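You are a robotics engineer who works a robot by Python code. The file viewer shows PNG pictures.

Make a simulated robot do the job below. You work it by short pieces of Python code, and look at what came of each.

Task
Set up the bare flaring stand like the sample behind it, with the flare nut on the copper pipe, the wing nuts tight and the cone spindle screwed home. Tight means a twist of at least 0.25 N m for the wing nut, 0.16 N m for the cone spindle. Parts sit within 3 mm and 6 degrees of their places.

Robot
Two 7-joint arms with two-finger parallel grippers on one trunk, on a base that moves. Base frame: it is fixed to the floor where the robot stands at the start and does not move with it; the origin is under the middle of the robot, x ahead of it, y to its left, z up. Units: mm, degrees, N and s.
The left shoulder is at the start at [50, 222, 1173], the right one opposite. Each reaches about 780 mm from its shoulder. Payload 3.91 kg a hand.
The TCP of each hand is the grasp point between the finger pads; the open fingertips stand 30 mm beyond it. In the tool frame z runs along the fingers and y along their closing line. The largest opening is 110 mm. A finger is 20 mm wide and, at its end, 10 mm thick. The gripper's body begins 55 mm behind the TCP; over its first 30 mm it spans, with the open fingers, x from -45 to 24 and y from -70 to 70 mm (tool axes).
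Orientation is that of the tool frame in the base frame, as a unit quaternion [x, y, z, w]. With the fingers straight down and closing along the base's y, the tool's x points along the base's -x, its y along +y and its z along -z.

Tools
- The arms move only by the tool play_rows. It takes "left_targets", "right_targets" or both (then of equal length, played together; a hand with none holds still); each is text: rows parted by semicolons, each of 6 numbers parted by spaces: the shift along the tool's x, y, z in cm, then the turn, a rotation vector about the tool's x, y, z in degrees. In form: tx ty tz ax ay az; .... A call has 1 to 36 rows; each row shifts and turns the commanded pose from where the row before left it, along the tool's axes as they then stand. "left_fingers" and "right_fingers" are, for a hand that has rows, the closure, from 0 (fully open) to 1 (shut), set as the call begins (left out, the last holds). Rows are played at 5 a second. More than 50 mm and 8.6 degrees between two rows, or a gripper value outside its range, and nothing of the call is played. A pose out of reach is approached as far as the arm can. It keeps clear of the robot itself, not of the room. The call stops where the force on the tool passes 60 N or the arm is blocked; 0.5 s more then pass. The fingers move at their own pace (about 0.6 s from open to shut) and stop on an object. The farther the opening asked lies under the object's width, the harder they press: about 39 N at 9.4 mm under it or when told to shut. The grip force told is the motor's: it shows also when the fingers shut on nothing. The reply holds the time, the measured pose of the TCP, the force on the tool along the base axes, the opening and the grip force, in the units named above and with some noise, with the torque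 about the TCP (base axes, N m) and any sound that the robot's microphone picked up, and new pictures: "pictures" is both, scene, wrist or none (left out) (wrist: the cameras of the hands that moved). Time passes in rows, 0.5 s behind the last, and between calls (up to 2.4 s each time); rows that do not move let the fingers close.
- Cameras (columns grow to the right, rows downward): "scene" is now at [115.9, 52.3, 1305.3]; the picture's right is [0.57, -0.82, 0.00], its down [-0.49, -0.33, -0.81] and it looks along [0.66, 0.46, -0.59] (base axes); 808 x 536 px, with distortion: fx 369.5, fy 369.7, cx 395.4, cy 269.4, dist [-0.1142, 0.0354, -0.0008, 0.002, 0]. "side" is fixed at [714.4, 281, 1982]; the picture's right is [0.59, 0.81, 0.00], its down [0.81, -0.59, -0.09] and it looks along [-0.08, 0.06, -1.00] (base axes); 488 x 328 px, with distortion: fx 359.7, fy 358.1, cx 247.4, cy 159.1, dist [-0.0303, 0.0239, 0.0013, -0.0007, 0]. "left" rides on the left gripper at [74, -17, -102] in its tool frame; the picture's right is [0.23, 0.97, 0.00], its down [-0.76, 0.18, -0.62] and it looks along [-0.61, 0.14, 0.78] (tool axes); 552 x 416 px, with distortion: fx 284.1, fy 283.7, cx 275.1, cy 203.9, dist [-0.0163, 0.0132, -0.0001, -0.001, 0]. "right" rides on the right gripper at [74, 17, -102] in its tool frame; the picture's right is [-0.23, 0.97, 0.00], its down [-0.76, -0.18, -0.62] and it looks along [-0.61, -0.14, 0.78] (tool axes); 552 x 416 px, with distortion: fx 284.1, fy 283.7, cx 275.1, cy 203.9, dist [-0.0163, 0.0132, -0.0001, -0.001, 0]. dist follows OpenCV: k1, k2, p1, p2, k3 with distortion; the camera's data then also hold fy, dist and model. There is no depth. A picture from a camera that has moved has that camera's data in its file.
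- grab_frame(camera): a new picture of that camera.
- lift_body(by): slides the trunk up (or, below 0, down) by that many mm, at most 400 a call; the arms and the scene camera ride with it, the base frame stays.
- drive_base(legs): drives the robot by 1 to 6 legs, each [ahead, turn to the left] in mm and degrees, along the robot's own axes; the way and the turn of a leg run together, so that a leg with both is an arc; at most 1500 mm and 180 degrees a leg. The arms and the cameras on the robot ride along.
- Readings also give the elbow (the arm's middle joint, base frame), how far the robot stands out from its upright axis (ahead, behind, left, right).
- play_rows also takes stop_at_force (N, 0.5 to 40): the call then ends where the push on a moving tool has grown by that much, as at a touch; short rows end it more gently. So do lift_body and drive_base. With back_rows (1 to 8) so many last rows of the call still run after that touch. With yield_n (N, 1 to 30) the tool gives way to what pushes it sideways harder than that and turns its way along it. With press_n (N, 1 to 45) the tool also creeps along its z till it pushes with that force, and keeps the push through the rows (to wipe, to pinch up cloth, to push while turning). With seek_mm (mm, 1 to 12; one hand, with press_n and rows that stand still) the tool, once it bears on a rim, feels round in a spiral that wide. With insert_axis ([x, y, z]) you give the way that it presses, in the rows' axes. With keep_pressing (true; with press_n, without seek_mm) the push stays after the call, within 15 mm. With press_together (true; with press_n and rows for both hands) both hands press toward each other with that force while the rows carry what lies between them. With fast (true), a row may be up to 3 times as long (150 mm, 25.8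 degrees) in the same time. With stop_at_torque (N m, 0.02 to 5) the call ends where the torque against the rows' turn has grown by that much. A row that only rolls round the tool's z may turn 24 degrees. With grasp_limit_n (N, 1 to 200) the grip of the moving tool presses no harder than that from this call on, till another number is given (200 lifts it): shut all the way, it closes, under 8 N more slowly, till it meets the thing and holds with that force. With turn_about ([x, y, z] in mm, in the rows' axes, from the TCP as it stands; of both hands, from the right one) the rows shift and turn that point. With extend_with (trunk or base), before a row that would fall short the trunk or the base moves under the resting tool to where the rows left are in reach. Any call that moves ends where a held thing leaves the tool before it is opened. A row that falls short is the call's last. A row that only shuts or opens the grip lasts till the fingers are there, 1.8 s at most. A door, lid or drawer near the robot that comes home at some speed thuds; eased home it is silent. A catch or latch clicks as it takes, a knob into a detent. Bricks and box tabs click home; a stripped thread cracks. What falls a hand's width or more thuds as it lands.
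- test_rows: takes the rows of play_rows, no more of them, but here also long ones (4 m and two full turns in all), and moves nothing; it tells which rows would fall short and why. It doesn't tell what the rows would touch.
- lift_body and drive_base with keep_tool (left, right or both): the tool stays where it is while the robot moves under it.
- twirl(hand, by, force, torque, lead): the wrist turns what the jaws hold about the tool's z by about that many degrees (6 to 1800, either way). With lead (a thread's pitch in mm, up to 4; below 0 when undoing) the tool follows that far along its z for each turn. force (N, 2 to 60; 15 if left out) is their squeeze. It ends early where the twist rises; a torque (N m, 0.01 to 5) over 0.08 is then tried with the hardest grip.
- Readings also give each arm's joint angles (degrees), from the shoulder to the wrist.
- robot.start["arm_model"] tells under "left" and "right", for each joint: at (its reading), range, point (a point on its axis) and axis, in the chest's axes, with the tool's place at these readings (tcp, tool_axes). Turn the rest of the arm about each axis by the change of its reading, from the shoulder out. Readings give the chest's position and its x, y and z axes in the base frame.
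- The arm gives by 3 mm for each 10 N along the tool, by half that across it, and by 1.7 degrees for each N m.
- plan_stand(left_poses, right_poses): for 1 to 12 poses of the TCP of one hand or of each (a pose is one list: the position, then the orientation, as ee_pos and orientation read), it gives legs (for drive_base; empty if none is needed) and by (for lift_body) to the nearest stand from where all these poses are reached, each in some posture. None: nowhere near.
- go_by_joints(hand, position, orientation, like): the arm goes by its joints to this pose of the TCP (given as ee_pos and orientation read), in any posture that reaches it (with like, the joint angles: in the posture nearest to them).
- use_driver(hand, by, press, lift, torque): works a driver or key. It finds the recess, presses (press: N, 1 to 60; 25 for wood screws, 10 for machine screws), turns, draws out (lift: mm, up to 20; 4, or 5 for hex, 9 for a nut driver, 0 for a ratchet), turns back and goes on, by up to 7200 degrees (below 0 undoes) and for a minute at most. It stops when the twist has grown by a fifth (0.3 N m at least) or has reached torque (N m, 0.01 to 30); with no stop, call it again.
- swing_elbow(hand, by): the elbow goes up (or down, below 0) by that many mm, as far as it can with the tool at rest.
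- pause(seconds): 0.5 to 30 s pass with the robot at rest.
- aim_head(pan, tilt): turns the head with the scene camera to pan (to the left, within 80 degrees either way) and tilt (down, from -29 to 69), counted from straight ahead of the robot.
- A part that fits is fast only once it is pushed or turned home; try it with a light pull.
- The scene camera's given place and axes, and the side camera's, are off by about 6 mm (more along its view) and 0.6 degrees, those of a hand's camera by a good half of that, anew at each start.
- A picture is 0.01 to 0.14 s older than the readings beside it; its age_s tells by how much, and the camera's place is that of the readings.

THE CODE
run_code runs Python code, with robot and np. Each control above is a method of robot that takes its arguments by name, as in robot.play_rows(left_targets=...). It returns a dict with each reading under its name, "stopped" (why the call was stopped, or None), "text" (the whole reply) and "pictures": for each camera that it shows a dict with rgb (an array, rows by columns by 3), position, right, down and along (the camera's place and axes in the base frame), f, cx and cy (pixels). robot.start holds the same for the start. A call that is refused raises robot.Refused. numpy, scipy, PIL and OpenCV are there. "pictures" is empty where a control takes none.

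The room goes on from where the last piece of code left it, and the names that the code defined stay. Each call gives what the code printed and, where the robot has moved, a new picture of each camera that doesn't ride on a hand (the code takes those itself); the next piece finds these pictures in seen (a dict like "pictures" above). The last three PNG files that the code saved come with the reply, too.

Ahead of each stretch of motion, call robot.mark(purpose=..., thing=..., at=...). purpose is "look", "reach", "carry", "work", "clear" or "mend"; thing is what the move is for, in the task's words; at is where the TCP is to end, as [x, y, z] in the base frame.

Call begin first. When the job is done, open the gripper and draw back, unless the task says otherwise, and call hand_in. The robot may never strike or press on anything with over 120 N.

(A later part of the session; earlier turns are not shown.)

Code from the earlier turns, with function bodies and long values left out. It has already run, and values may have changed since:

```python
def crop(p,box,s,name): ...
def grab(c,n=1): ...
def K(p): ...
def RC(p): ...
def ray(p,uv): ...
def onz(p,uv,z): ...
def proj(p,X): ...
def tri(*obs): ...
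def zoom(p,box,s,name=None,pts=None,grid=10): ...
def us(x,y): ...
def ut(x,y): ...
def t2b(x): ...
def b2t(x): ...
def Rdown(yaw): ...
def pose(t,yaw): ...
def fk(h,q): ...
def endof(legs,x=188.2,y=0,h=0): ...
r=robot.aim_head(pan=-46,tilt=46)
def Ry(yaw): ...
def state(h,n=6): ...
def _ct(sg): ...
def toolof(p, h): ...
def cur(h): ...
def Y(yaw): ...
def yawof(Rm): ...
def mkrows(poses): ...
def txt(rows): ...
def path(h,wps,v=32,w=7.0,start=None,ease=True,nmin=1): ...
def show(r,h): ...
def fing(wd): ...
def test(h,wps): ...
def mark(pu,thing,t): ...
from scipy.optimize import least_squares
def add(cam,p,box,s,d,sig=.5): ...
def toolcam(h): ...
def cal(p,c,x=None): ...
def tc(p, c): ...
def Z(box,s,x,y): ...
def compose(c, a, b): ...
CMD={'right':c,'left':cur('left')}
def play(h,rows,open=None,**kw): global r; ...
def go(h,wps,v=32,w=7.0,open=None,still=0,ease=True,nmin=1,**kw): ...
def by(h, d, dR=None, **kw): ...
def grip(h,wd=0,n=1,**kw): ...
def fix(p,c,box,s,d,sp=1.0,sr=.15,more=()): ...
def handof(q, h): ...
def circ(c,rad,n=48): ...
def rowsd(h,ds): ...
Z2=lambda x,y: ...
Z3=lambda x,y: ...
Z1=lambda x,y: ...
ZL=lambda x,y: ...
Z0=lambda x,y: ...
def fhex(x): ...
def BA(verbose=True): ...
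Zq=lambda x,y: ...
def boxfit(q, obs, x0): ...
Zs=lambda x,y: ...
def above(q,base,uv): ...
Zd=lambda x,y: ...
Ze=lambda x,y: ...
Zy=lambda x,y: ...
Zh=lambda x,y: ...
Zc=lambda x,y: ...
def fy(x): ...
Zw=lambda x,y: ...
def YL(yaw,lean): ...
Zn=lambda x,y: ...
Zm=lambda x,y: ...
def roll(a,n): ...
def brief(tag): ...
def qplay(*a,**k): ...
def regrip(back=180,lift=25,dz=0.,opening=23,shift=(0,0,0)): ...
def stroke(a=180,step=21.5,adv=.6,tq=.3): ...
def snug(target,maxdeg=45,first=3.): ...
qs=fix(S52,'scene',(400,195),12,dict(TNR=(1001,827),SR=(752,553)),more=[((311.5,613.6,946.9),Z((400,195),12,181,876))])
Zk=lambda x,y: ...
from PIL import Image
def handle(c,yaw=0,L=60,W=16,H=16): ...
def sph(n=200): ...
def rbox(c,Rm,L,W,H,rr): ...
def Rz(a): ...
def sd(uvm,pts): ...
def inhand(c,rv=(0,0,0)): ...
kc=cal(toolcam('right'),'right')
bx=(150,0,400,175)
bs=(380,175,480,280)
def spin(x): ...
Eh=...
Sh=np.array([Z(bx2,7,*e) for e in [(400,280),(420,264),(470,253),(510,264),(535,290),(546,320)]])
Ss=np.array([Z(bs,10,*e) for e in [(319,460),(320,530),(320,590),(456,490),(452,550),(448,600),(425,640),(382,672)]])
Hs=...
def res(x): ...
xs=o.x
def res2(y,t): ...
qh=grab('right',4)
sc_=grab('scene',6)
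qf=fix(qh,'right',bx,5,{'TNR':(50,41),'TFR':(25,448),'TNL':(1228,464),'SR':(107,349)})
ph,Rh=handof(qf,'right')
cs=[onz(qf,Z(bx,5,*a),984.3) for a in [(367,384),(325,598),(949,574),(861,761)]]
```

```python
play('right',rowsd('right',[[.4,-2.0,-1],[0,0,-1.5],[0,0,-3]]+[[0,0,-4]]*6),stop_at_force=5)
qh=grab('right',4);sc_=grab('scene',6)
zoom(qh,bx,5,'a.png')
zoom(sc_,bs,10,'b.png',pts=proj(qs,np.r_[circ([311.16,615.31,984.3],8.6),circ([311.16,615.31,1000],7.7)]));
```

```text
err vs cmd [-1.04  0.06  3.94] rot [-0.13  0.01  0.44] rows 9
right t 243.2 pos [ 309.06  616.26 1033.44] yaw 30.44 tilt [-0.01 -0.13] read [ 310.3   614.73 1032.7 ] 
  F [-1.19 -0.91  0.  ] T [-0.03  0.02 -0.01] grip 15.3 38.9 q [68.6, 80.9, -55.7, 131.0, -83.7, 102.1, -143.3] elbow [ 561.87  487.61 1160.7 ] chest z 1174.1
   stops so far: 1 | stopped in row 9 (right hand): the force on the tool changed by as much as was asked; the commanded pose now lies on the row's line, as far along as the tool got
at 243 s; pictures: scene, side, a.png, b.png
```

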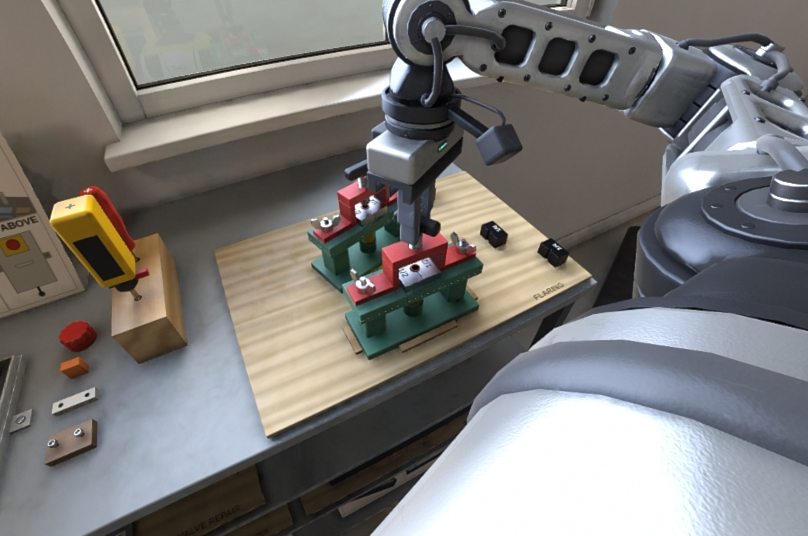

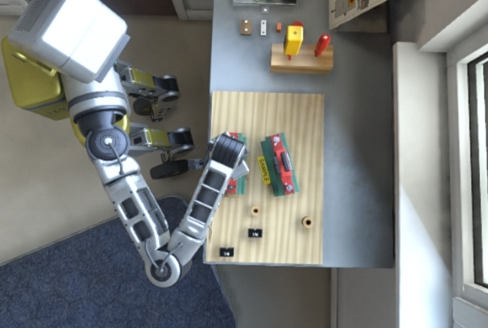

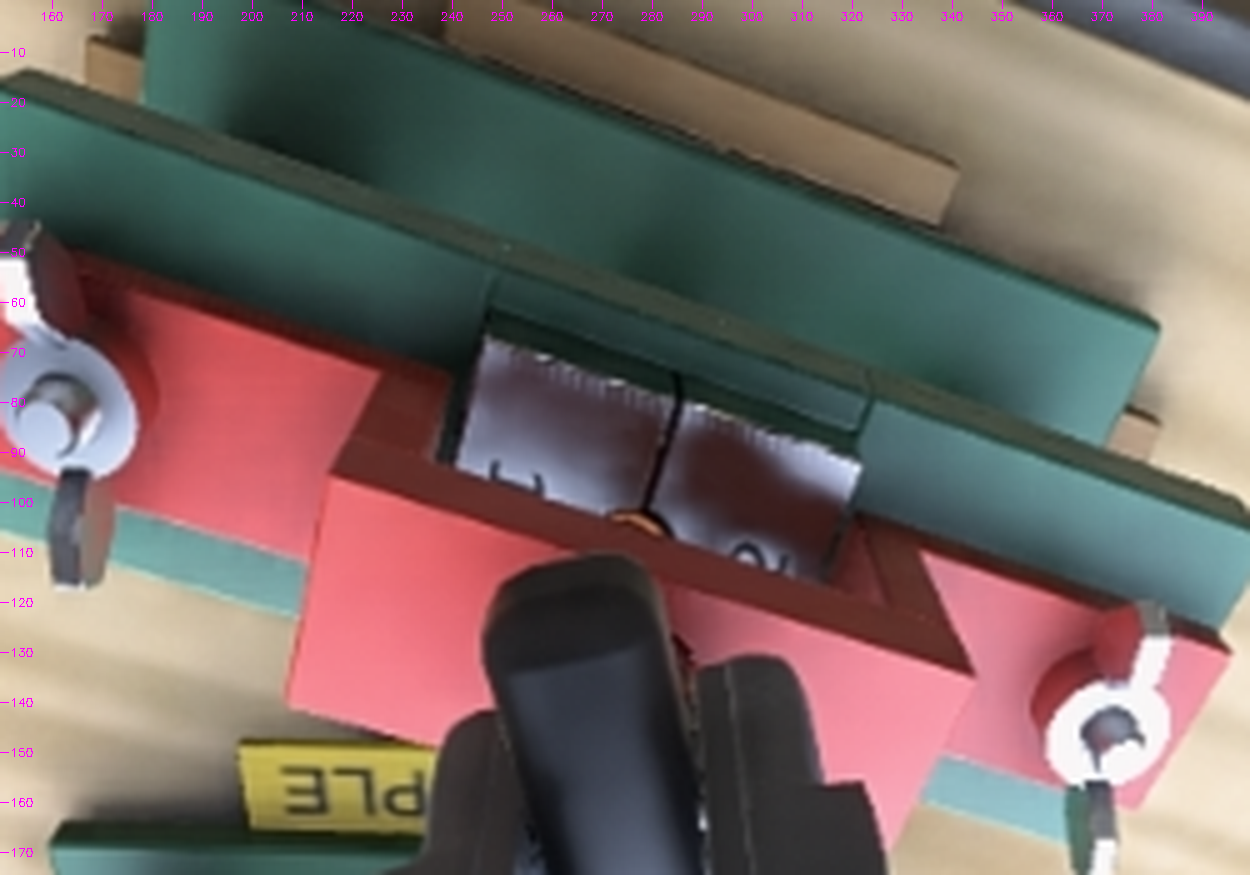

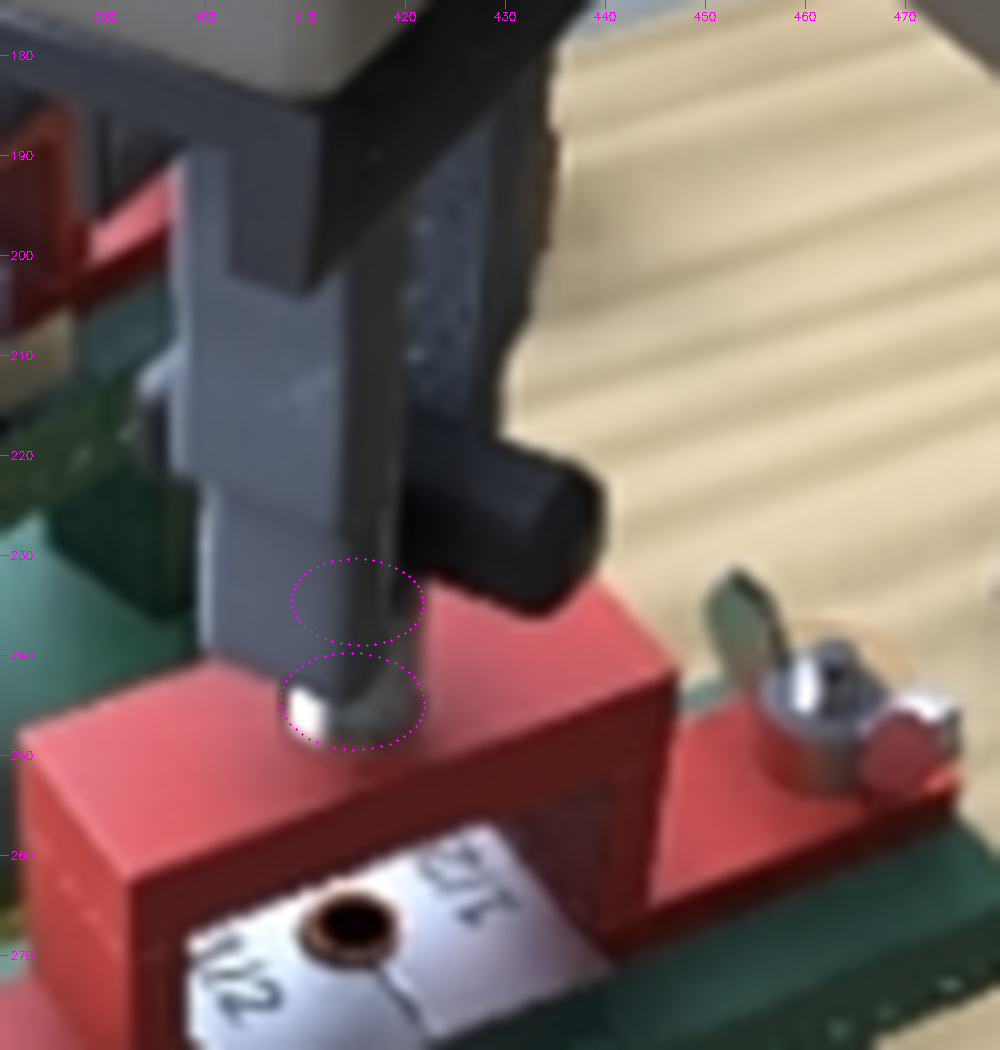

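```python
mark('work','cone spindle',[310,615,1026])
play('right',roll(8,1)+roll(282,15),press_n=4,stop_at_torque=.25)
qh=grab('right',4);sc_=grab('scene',6)
Image.fromarray(qh['rgb']).resize((1104,832),Image.LANCZOS).save('h.png')
zoom(sc_,bs,10,'b.png');
```

```text
err vs cmd [-0.89 -1.54 -2.84] rot [ 0.05 -0.08  0.15] rows 16
right t 246.8 pos [ 308.18  614.72 1030.6 ] yaw 100.59 tilt [ 0.07 -0.07] read [ 306.79  614.05 1030.5 ] 
  F [-1.95 -2.88  0.2 ] T [ 0.09 -0.05  0.05] grip 15.3 39.1 q [63.9, 80.4, -51.0, 131.3, -84.3, 102.8, 146.8] elbow [ 559.98  488.43 1155.1 ] chest z 1171.7
   stops so far: 1
at 247 s; pictures: scene, side, h.png, b.png
```

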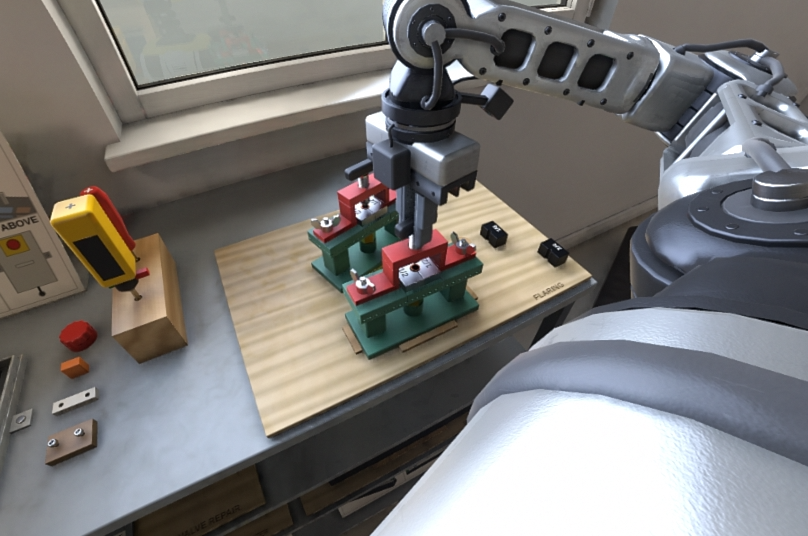

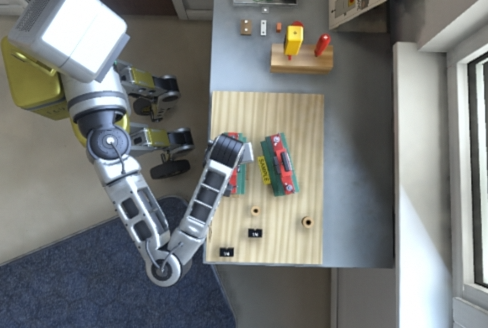

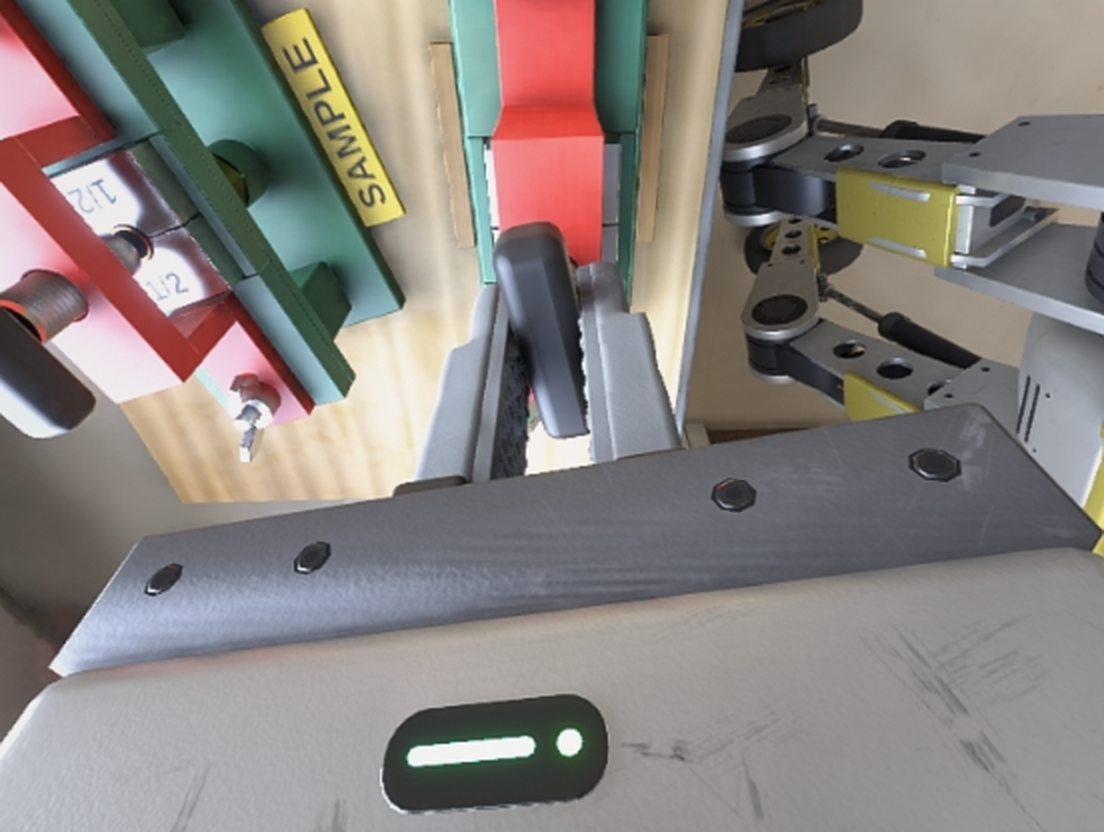

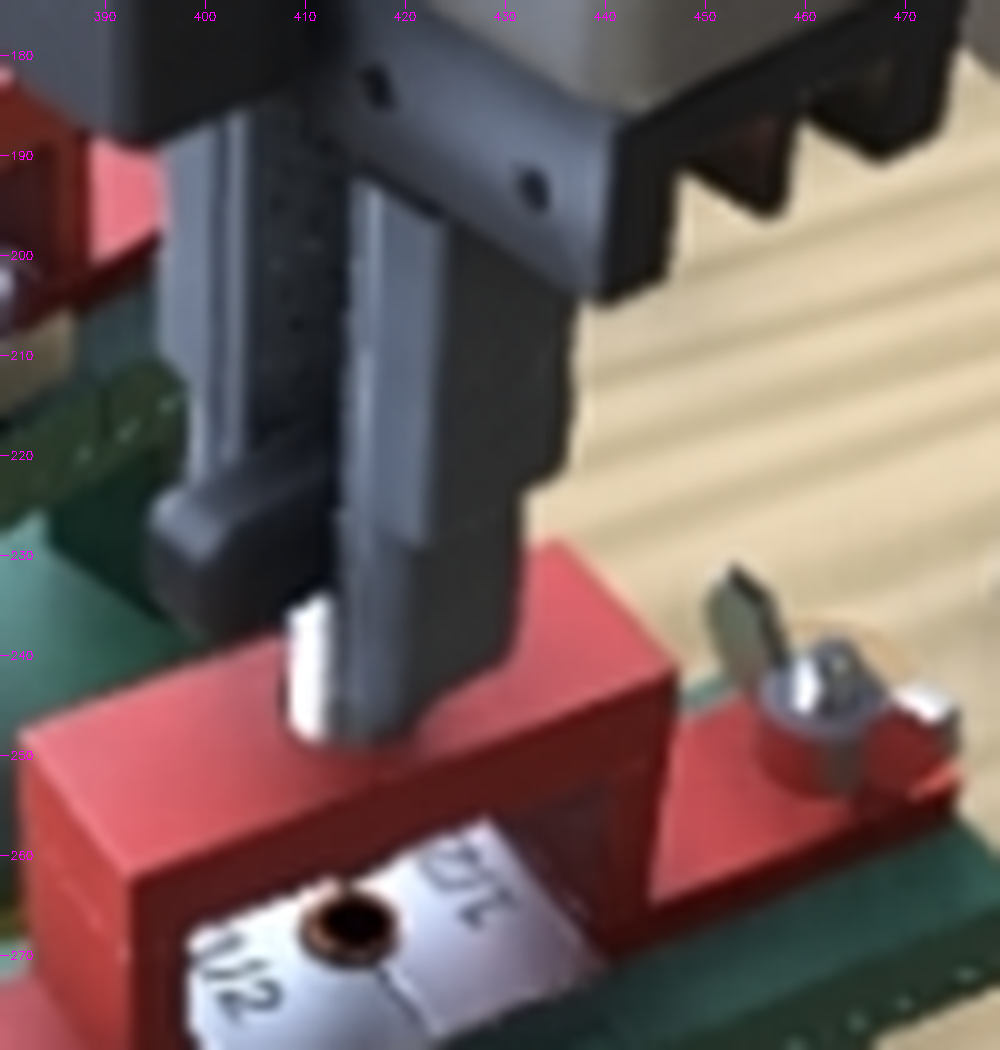

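```python
def regripT(shift=(0,0,0),back=180,opening=74):
    rows=rowsd('right',[shift])+roll(-8,1)+roll(-(back-16),7)+roll(-8,1)
    qplay('right',rows,open=opening)
    if r['stopped']: brief('STOP');return False
    global sfree,hfree
    sfree=grab('scene',3);hfree=grab('right',2)
    qplay('right',[[0]*6],open=0);brief('grip');return True
def strokeT(a=180,step=17,adv=.9,tq=.2):
    n=int(np.ceil((a-8)/step))
    qplay('right',[[0,0,0,0,0,8]]+[[0,0,adv/10/n,0,0,(a-8)/n]]*n,stop_at_torque=tq);brief('turn')
    return not r['stopped'] and abs(r['right_ft_torque'][2])<.15
F=b2t(r['right_wrist_force']);sh=np.clip(F*.1,-.4,.4);sh[2]=0
if regripT(sh) and 14<r['right_grip_width']<17: print(strokeT())
zoom(sfree,bs,10,'b.png');
Image.fromarray(hfree['rgb']).resize((1104,832),Image.LANCZOS).save('h.png')
```

```text
grip t 251.3 pos [ 310.09  615.4  1030.73] q7 -33.8 F [-0.27 -2.6   0.2 ] Tz 0.04 w 15.4 
turn t 254.2 pos [ 308.53  615.4  1029.32] q7 146.5 F [-5.22 -3.38  2.4 ] Tz 0.04 w 15.4 
True
at 254 s; pictures: scene, side, b.png, h.png
```

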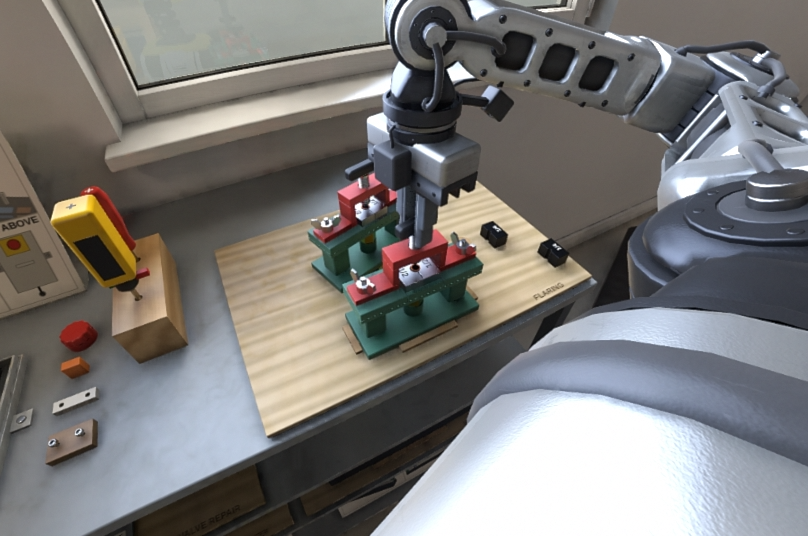

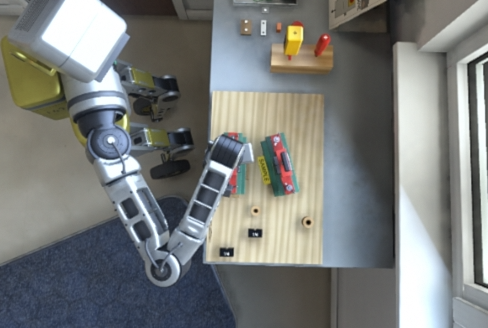

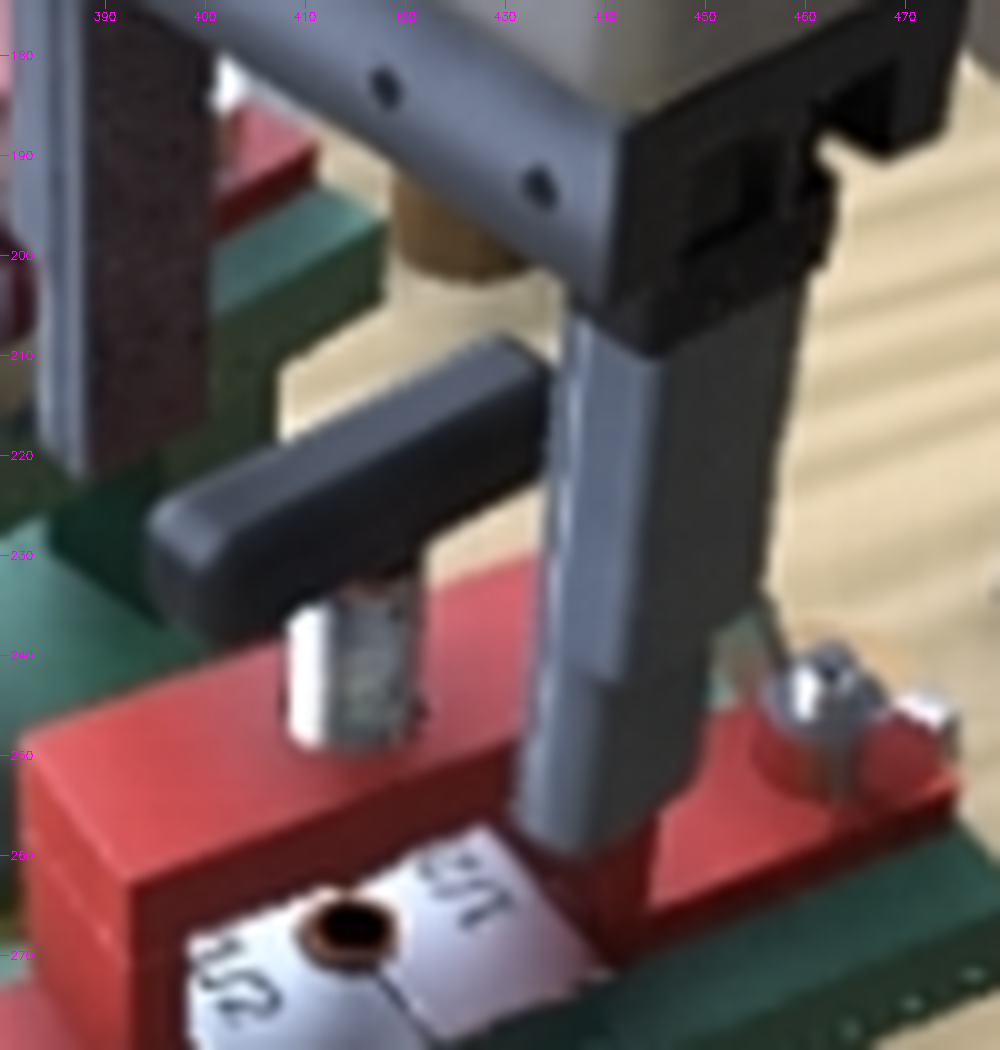

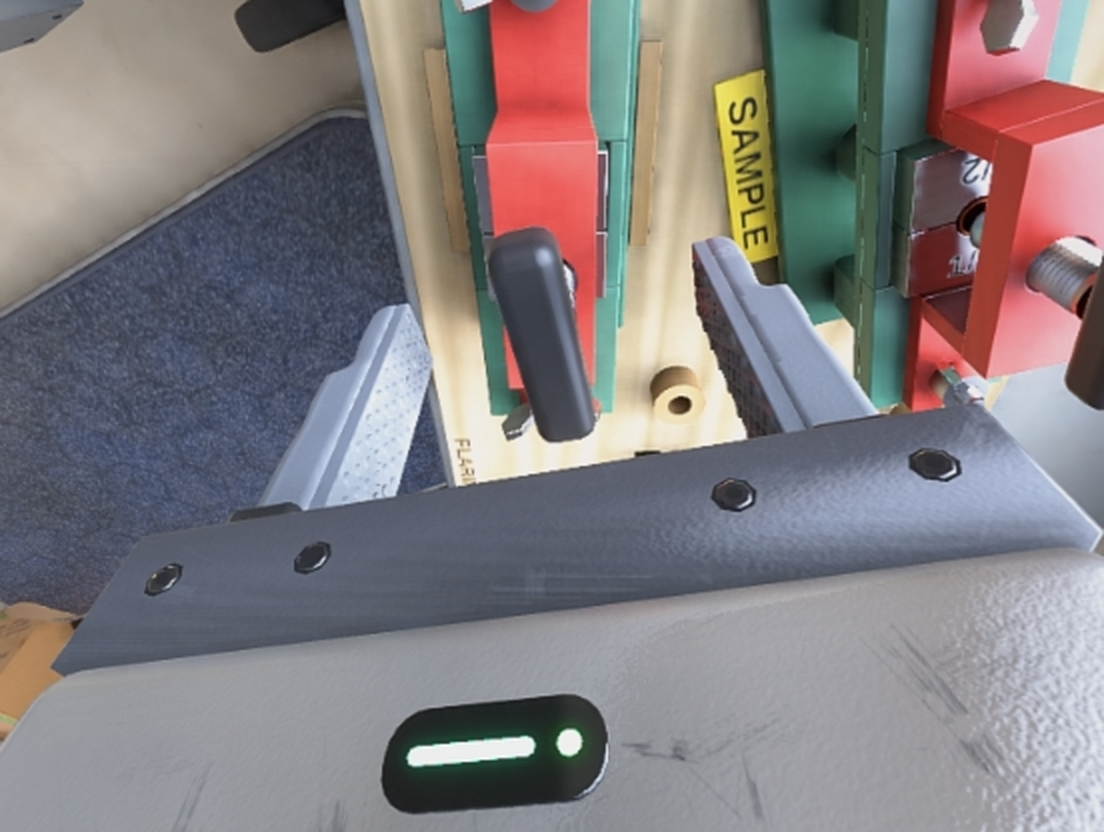

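```python
SF=[sfree]
for k in range(3):
    F=b2t(r['right_wrist_force']);sh=np.clip(F*.08,-.4,.4);sh[2]=0
    if not regripT(sh): break
    SF.append(sfree)
    if not 14<r['right_grip_width']<17: print('width!');break
    if not strokeT(step=16): print('seated');break
Image.fromarray(np.hstack([zoom(s_,(385,200,445,280),6) for s_ in SF])).save('b.png')
print(CMD['right'][0],[b2t(s_['position']) for s_ in SF])
```

```text
grip t 258.6 pos [ 309.1   614.74 1029.99] q7 -32.8 F [ 0.36 -2.12  0.2 ] Tz 0.02 w 15.8 
turn t 261.6 pos [ 310.69  614.3  1028.15] q7 146.7 F [ 4.7  -2.19  2.8 ] Tz 0.06 w 15.7 
grip t 265.6 pos [ 309.3   614.46 1029.03] q7 -33.3 F [ 0.8  -1.53 -0.5 ] Tz 0.01 w 15.6 
turn t 268.4 pos [ 309.76  613.43 1027.26] q7 146.6 F [-1.27  0.67  0.2 ] Tz 0.02 w 15.5 
grip t 272.1 pos [ 308.47  614.97 1028.56] q7 -33.1 F [-0.04 -1.42  0.2 ] Tz 0.01 w 15.4 
turn t 274.9 pos [ 309.49  614.59 1027.34] q7 146.8 F [ 2.92 -2.17  0.6 ] Tz 0.0 w 15.3 
[ 307.86  614.04 1027.  ] [array([ 132.5 ,  339.02, 1290.9 ]), array([ 132.58,  339.08, 1290.  ]), array([ 132.5 ,  339.02, 1290.1 ]), array([ 132.56,  338.94, 1289.2 ])]
at 275 s; pictures: scene, side, b.png
```

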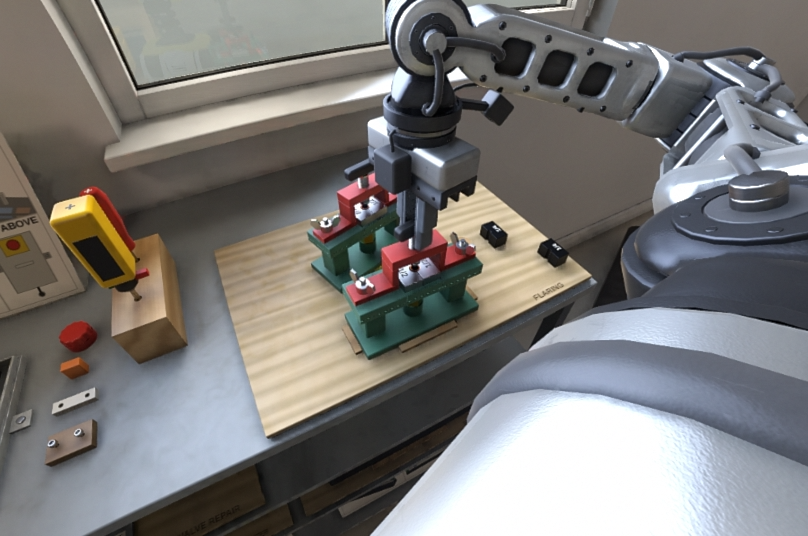

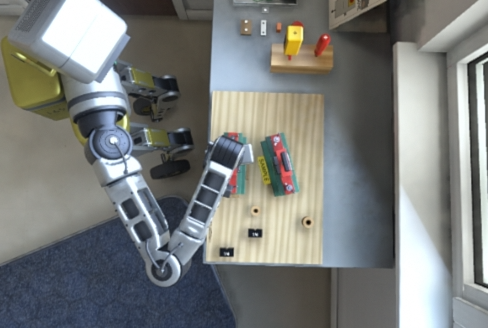

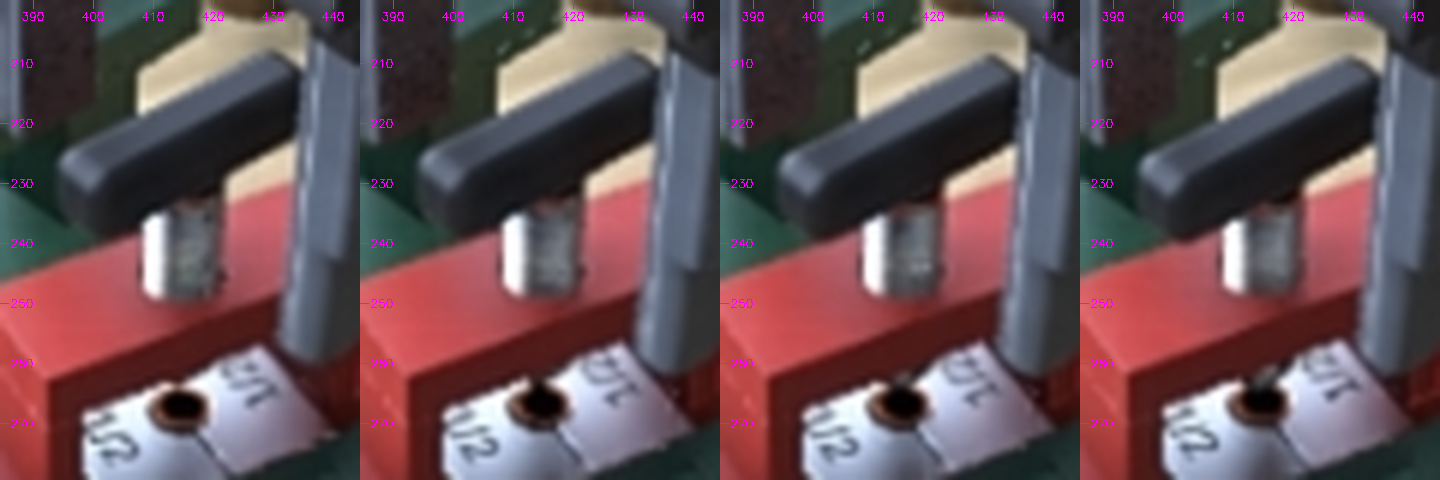

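```python
for k in range(3):
    F=b2t(r['right_wrist_force']);sh=np.clip(F*.06,-.3,.3);sh[2]=0
    if not regripT(sh): break
    SF.append(sfree)
    if not 14<r['right_grip_width']<17: print('width!');break
    if not strokeT(step=14,adv=.8,tq=.18): print('seated');break
Image.fromarray(np.hstack([zoom(s_,(385,200,445,280),6) for s_ in SF[-3:]+[grab('scene',4)]])).save('b.png')
print(CMD['right'][0]);print(r['text'][-300:])
```

```text
grip t 278.5 pos [ 307.52  614.79 1026.76] q7 -33.3 F [ 0.67 -0.87 -0.9 ] Tz 0.03 w 15.4 
turn t 281.7 pos [ 309.21  614.65 1024.5 ] q7 146.7 F [4.16 0.17 2.4 ] Tz 0.02 w 15.3 
grip t 285.6 pos [ 309.15  613.94 1025.59] q7 -33.3 F [-0.79  1.03  0.1 ] Tz 0.02 w 15.6 
turn t 288.8 pos [ 310.58  615.24 1025.65] q7 146.6 F [ 2.96 -1.89  2.9 ] Tz 0.03 w 15.5 
grip t 292.4 pos [ 310.21  614.49 1024.34] q7 -33.7 F [-0.14 -1.62  0.9 ] Tz 0.02 w 15.1 
turn t 294.1 pos [ 310.07  614.06 1023.85] q7 27.7 F [-0.1 -0.2  0.2] Tz -0.24 w 15.1 stopped in row 7 (right hand): the torque grew by the amount asked; the commanded pose is now the measured one
seated
[ 310.07  614.06 1023.85]
93.0, 555.0, 580.0]
chest position: [219.0, 116.6, 1174.9]
chest axes: [[0.3425, 0.9395, 0.0], [-0.9395, 0.3425, -0.0001], [-0.0001, 0.0, 1.0]]
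head pan, tilt: [-46.0, 46.0]
stops so far: 1
stopped in row 7 (right hand): the torque grew by the amount asked; the commanded pose is now the measured one
at 294 s; pictures: scene, side, b.png
```

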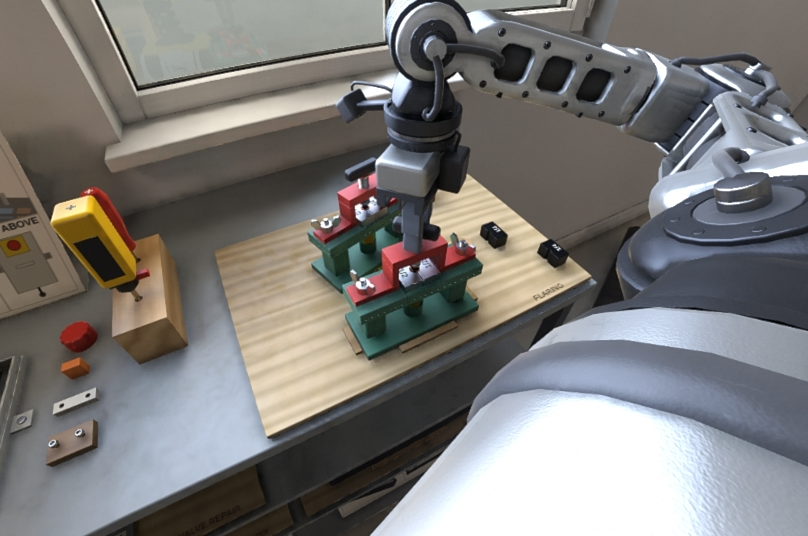

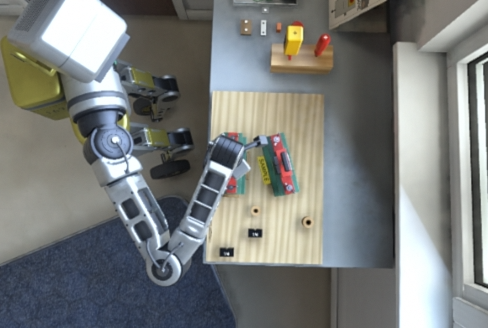

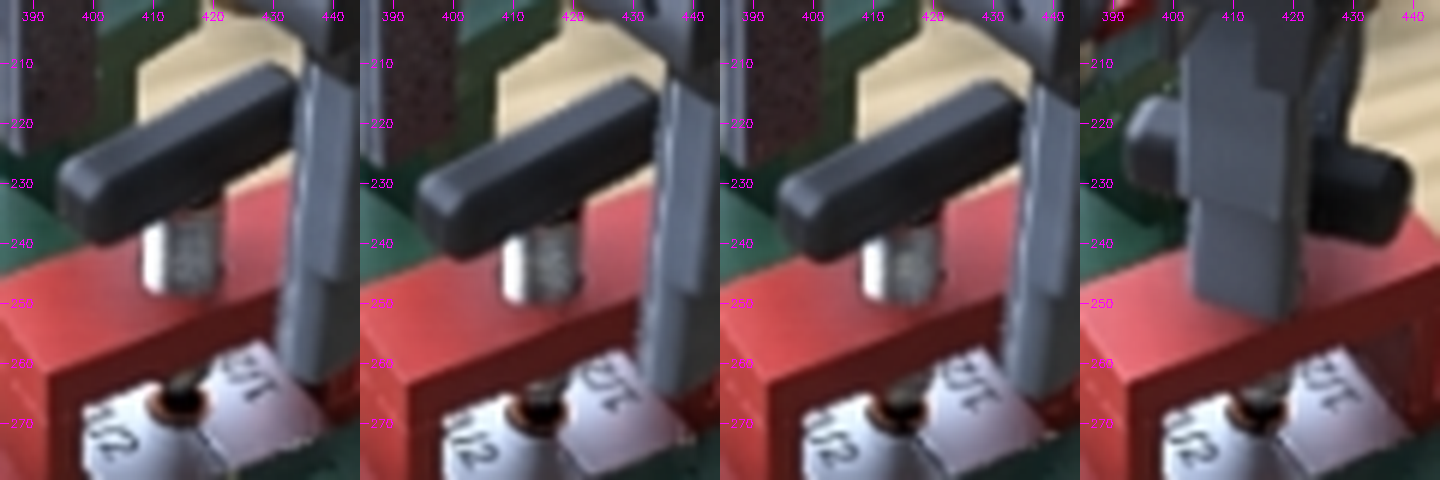

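```python
print(snug(.25,first=3,maxdeg=30))
```

```text
snug 3.0 t 294.6 pos [ 311.16  613.78 1023.16] q7 29.4 F [-0.02  0.36  0.3 ] Tz 0.3 w 15.0 
3
at 295 s; pictures: scene, side
```

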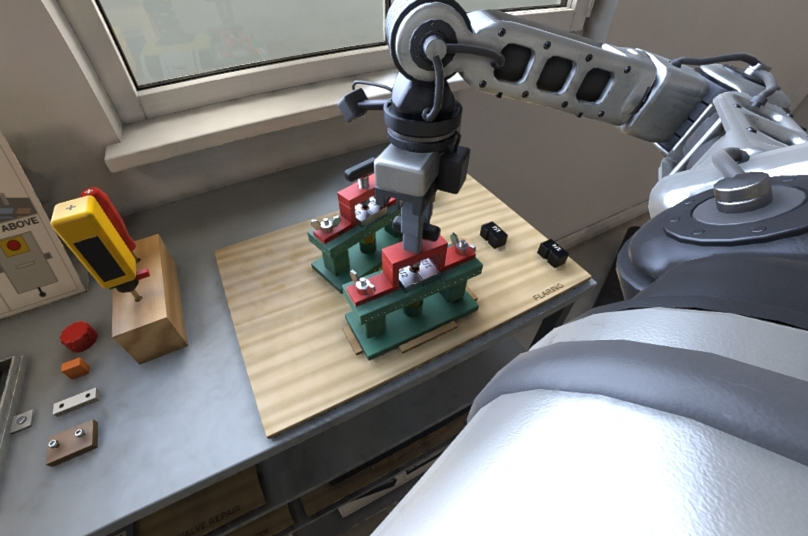

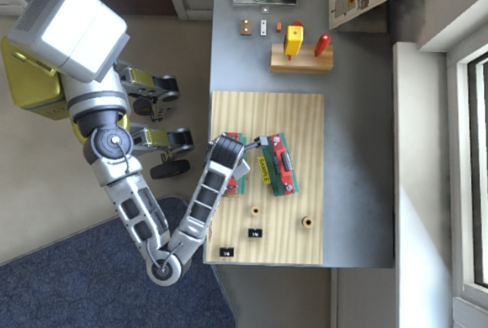

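```python
pp=CMD['right'][0]
mark('clear','cone spindle',[440,540,1130])
qplay('right',[[0]*6],open=60);brief('open')
wps=[([pp[0],pp[1],1075],None),([345,595,1115],None),([440,540,1130],None)]
test('right',wps)
go('right',wps,open=110)
sc_=grab('scene',10);sd_=grab('side',10)
zoom(sc_,(295,140,505,370),5,'a.png')
zoom(sd_,(200,90,340,275),6,'b.png');
```

```text
open t 295.4 pos [ 309.72  613.57 1023.  ] q7 30.2 F [ 0.43 -0.56  0.7 ] Tz 0.0 w 60.4 
every row is in reach
err vs cmd [-0.42  2.84 -3.48] rot [0.01 0.22 0.52] rows 9
right t 297.6 pos [ 439.58  542.84 1126.52] yaw -143.05 tilt [-0.08 -0.05] read [ 440.25  541.63 1127.1 ] 
  F [ 0.04 -0.22 -0.4 ] T [-0.03 -0.03  0.02] grip 110.0 0.1 q [66.9, 119.7, -41.2, 130.3, -62.3, 103.4, -0.7] elbow [ 589.77  309.48 1240.6 ] chest z 1174.6
   stops so far: 1
at 298 s; pictures: scene, side, a.png, b.png
```

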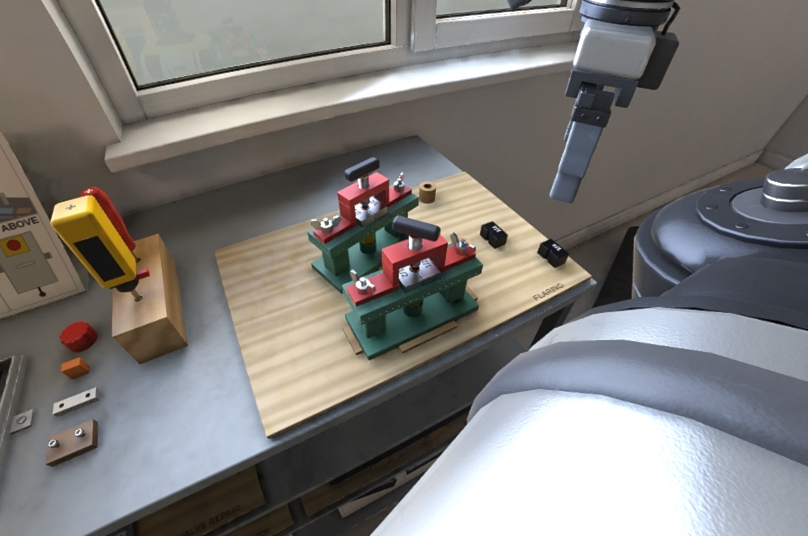

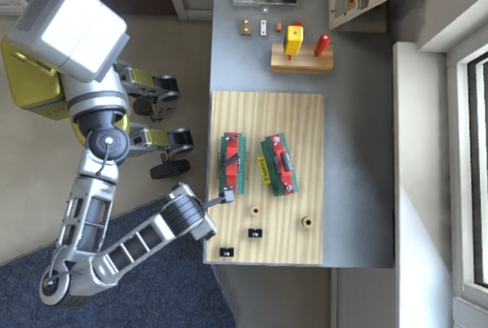

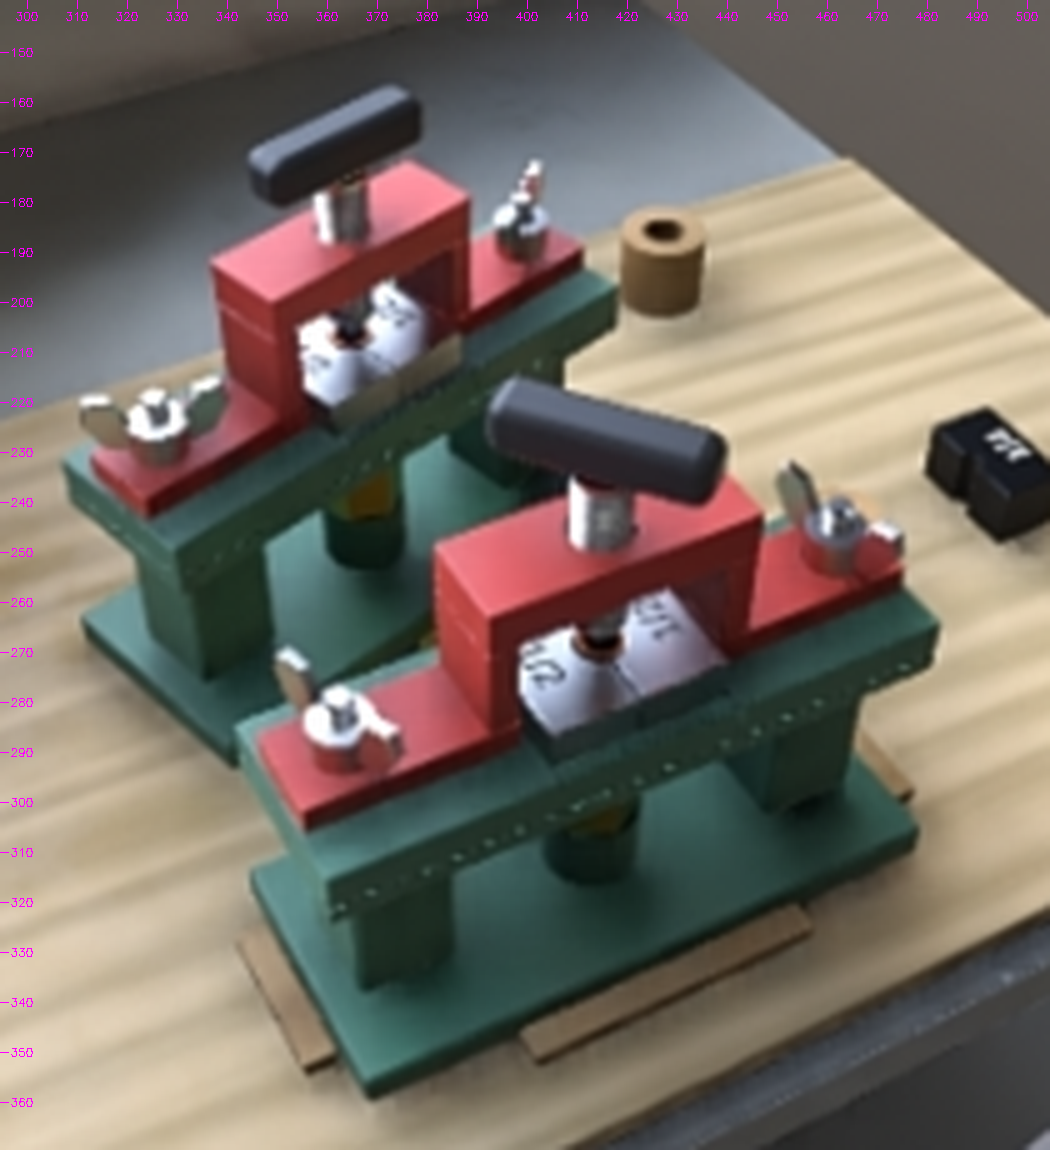

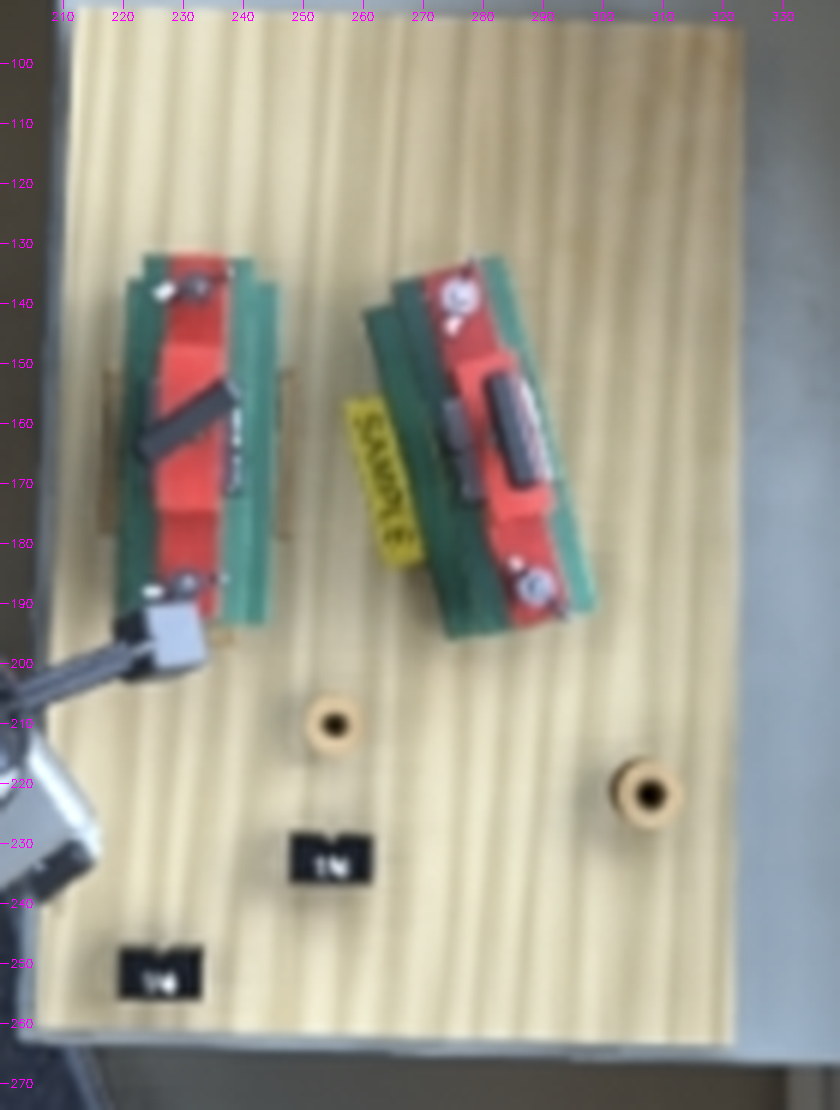

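```python
bq=(295,140,505,370)
qn=fix(sc_,'scene',bq,5,{'TNR':(939,624),'TNL':(328,886),'TFL':(236,727)})
def hfit(pts,c,yaw):
    E=np.array([Z(bq,5,*e) for e in pts])
    o=least_squares(lambda x:sd(proj(qn,rbox([c[0],c[1],x[0]],Rz(x[1]),55.5,15.4,16,4.8)),E),[1012.,yaw],diff_step=1e-4);return o.x,np.abs(o.fun).max()
cb=np.mean([onz(qn,Z(bq,5,*a),984.3) for a in[(434,546),(763,514)]],0);csb=np.mean([onz(qn,Z(bq,5,*a),984.3) for a in[(209,259),(471,197)]],0)
print('mine',cb,hfit([(487,420),(495,388),(518,375),(620,399),(705,421),(727,450),(718,485),(695,505),(600,480),(505,454)],cb,-53))
print('sample',csb,hfit([(248,160),(262,148),(330,114),(395,85),(420,100),(421,128),(350,170),(275,206),(253,190)],csb,16))
print(robot.start['pictures'].keys())
s0=robot.start['pictures'].get('side')
if s0 is not None:
    Image.fromarray(np.hstack([zoom(s0,(195,0,400,280),3.2,grid=0),zoom(sd_,(195,0,400,280),3.2,grid=0)])).save('a.png')
a=zoom(sc_,(345,215,440,325),9,grid=0);Image.fromarray((255*(a/255.)**.55).astype(np.uint8)).save('b.png')
```

```text
fix scene [-0.14 -0.36  0.14  0.04  0.02  0.03] rms 0.23
mine [310.61 614.9  984.3 ] (array([1012.73,  -50.85]), np.float64(0.437810684769147))
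sample [311.08 762.51 984.3 ] (array([1011.6 ,   17.03]), np.float64(0.8963339575470854))
dict_keys(['scene', 'right', 'left', 'side'])
at 298 s; pictures: a.png, b.png
```

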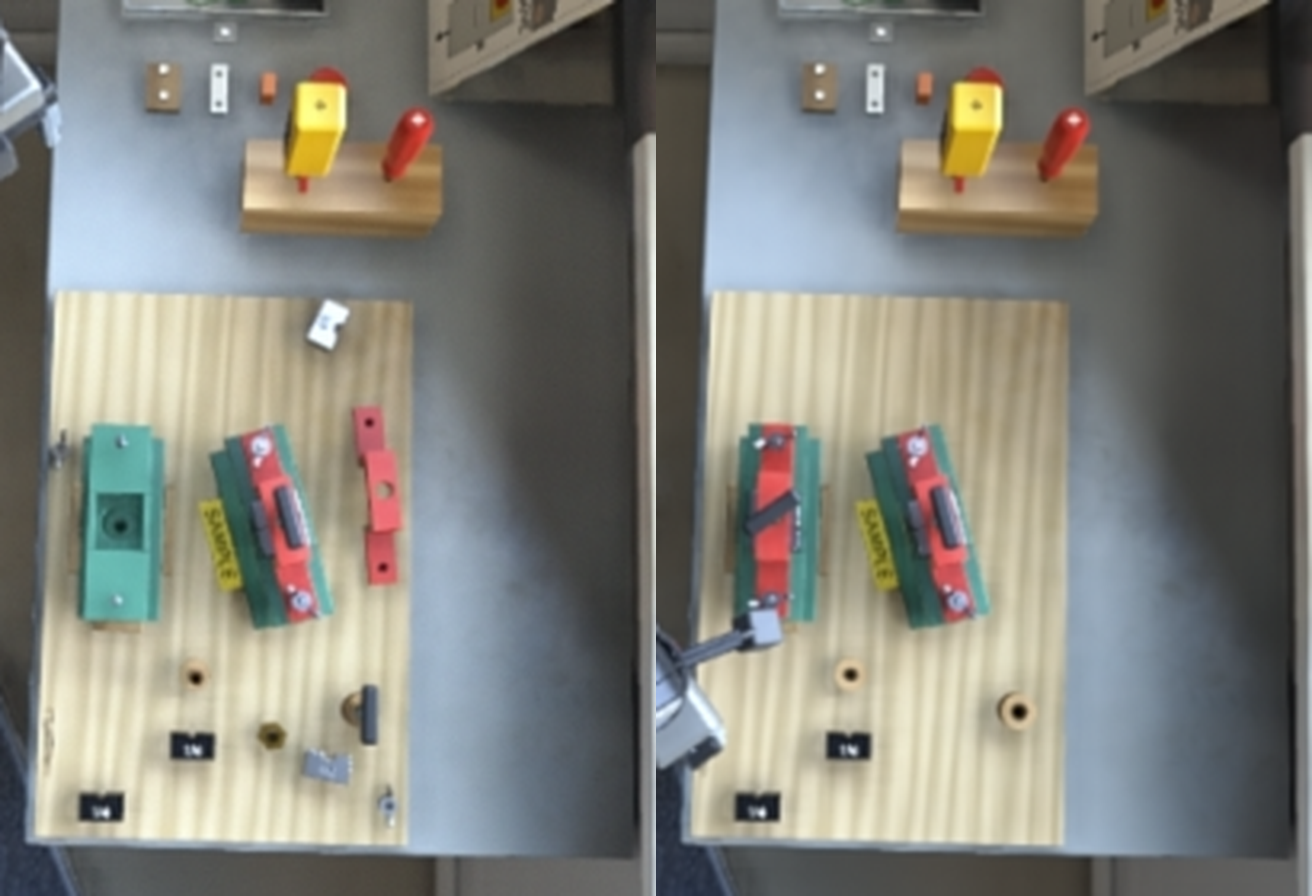

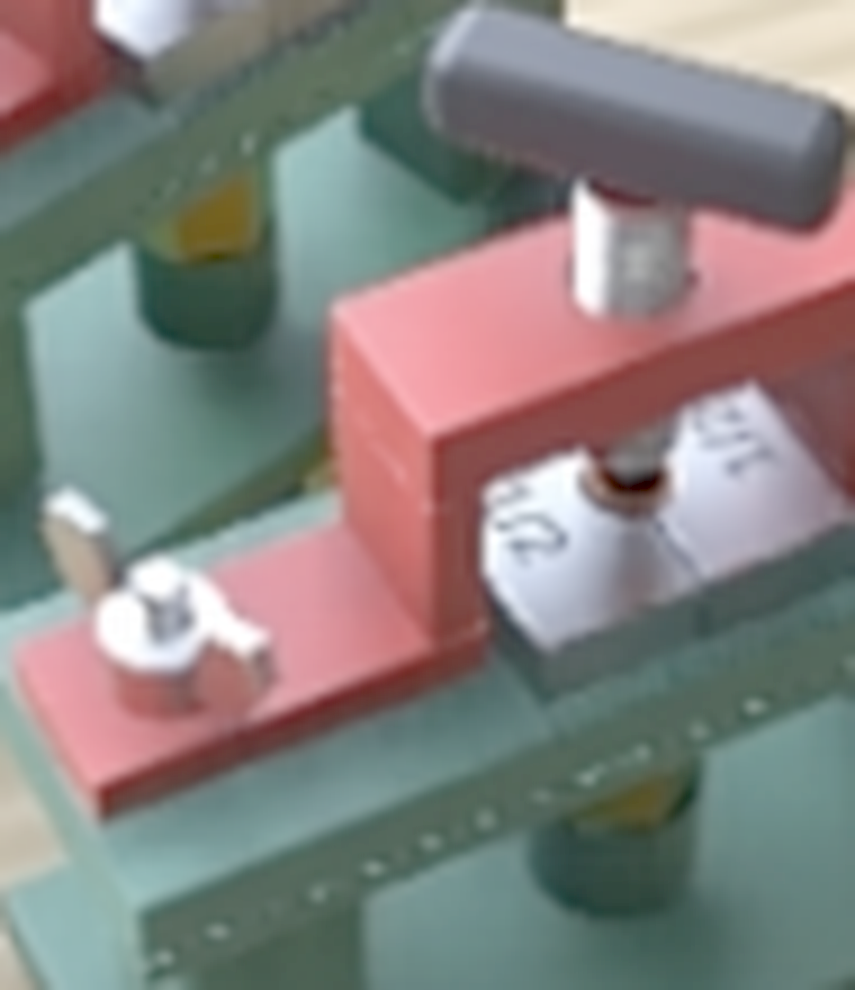

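Request:
hand_in()

```text
Handed in.
```

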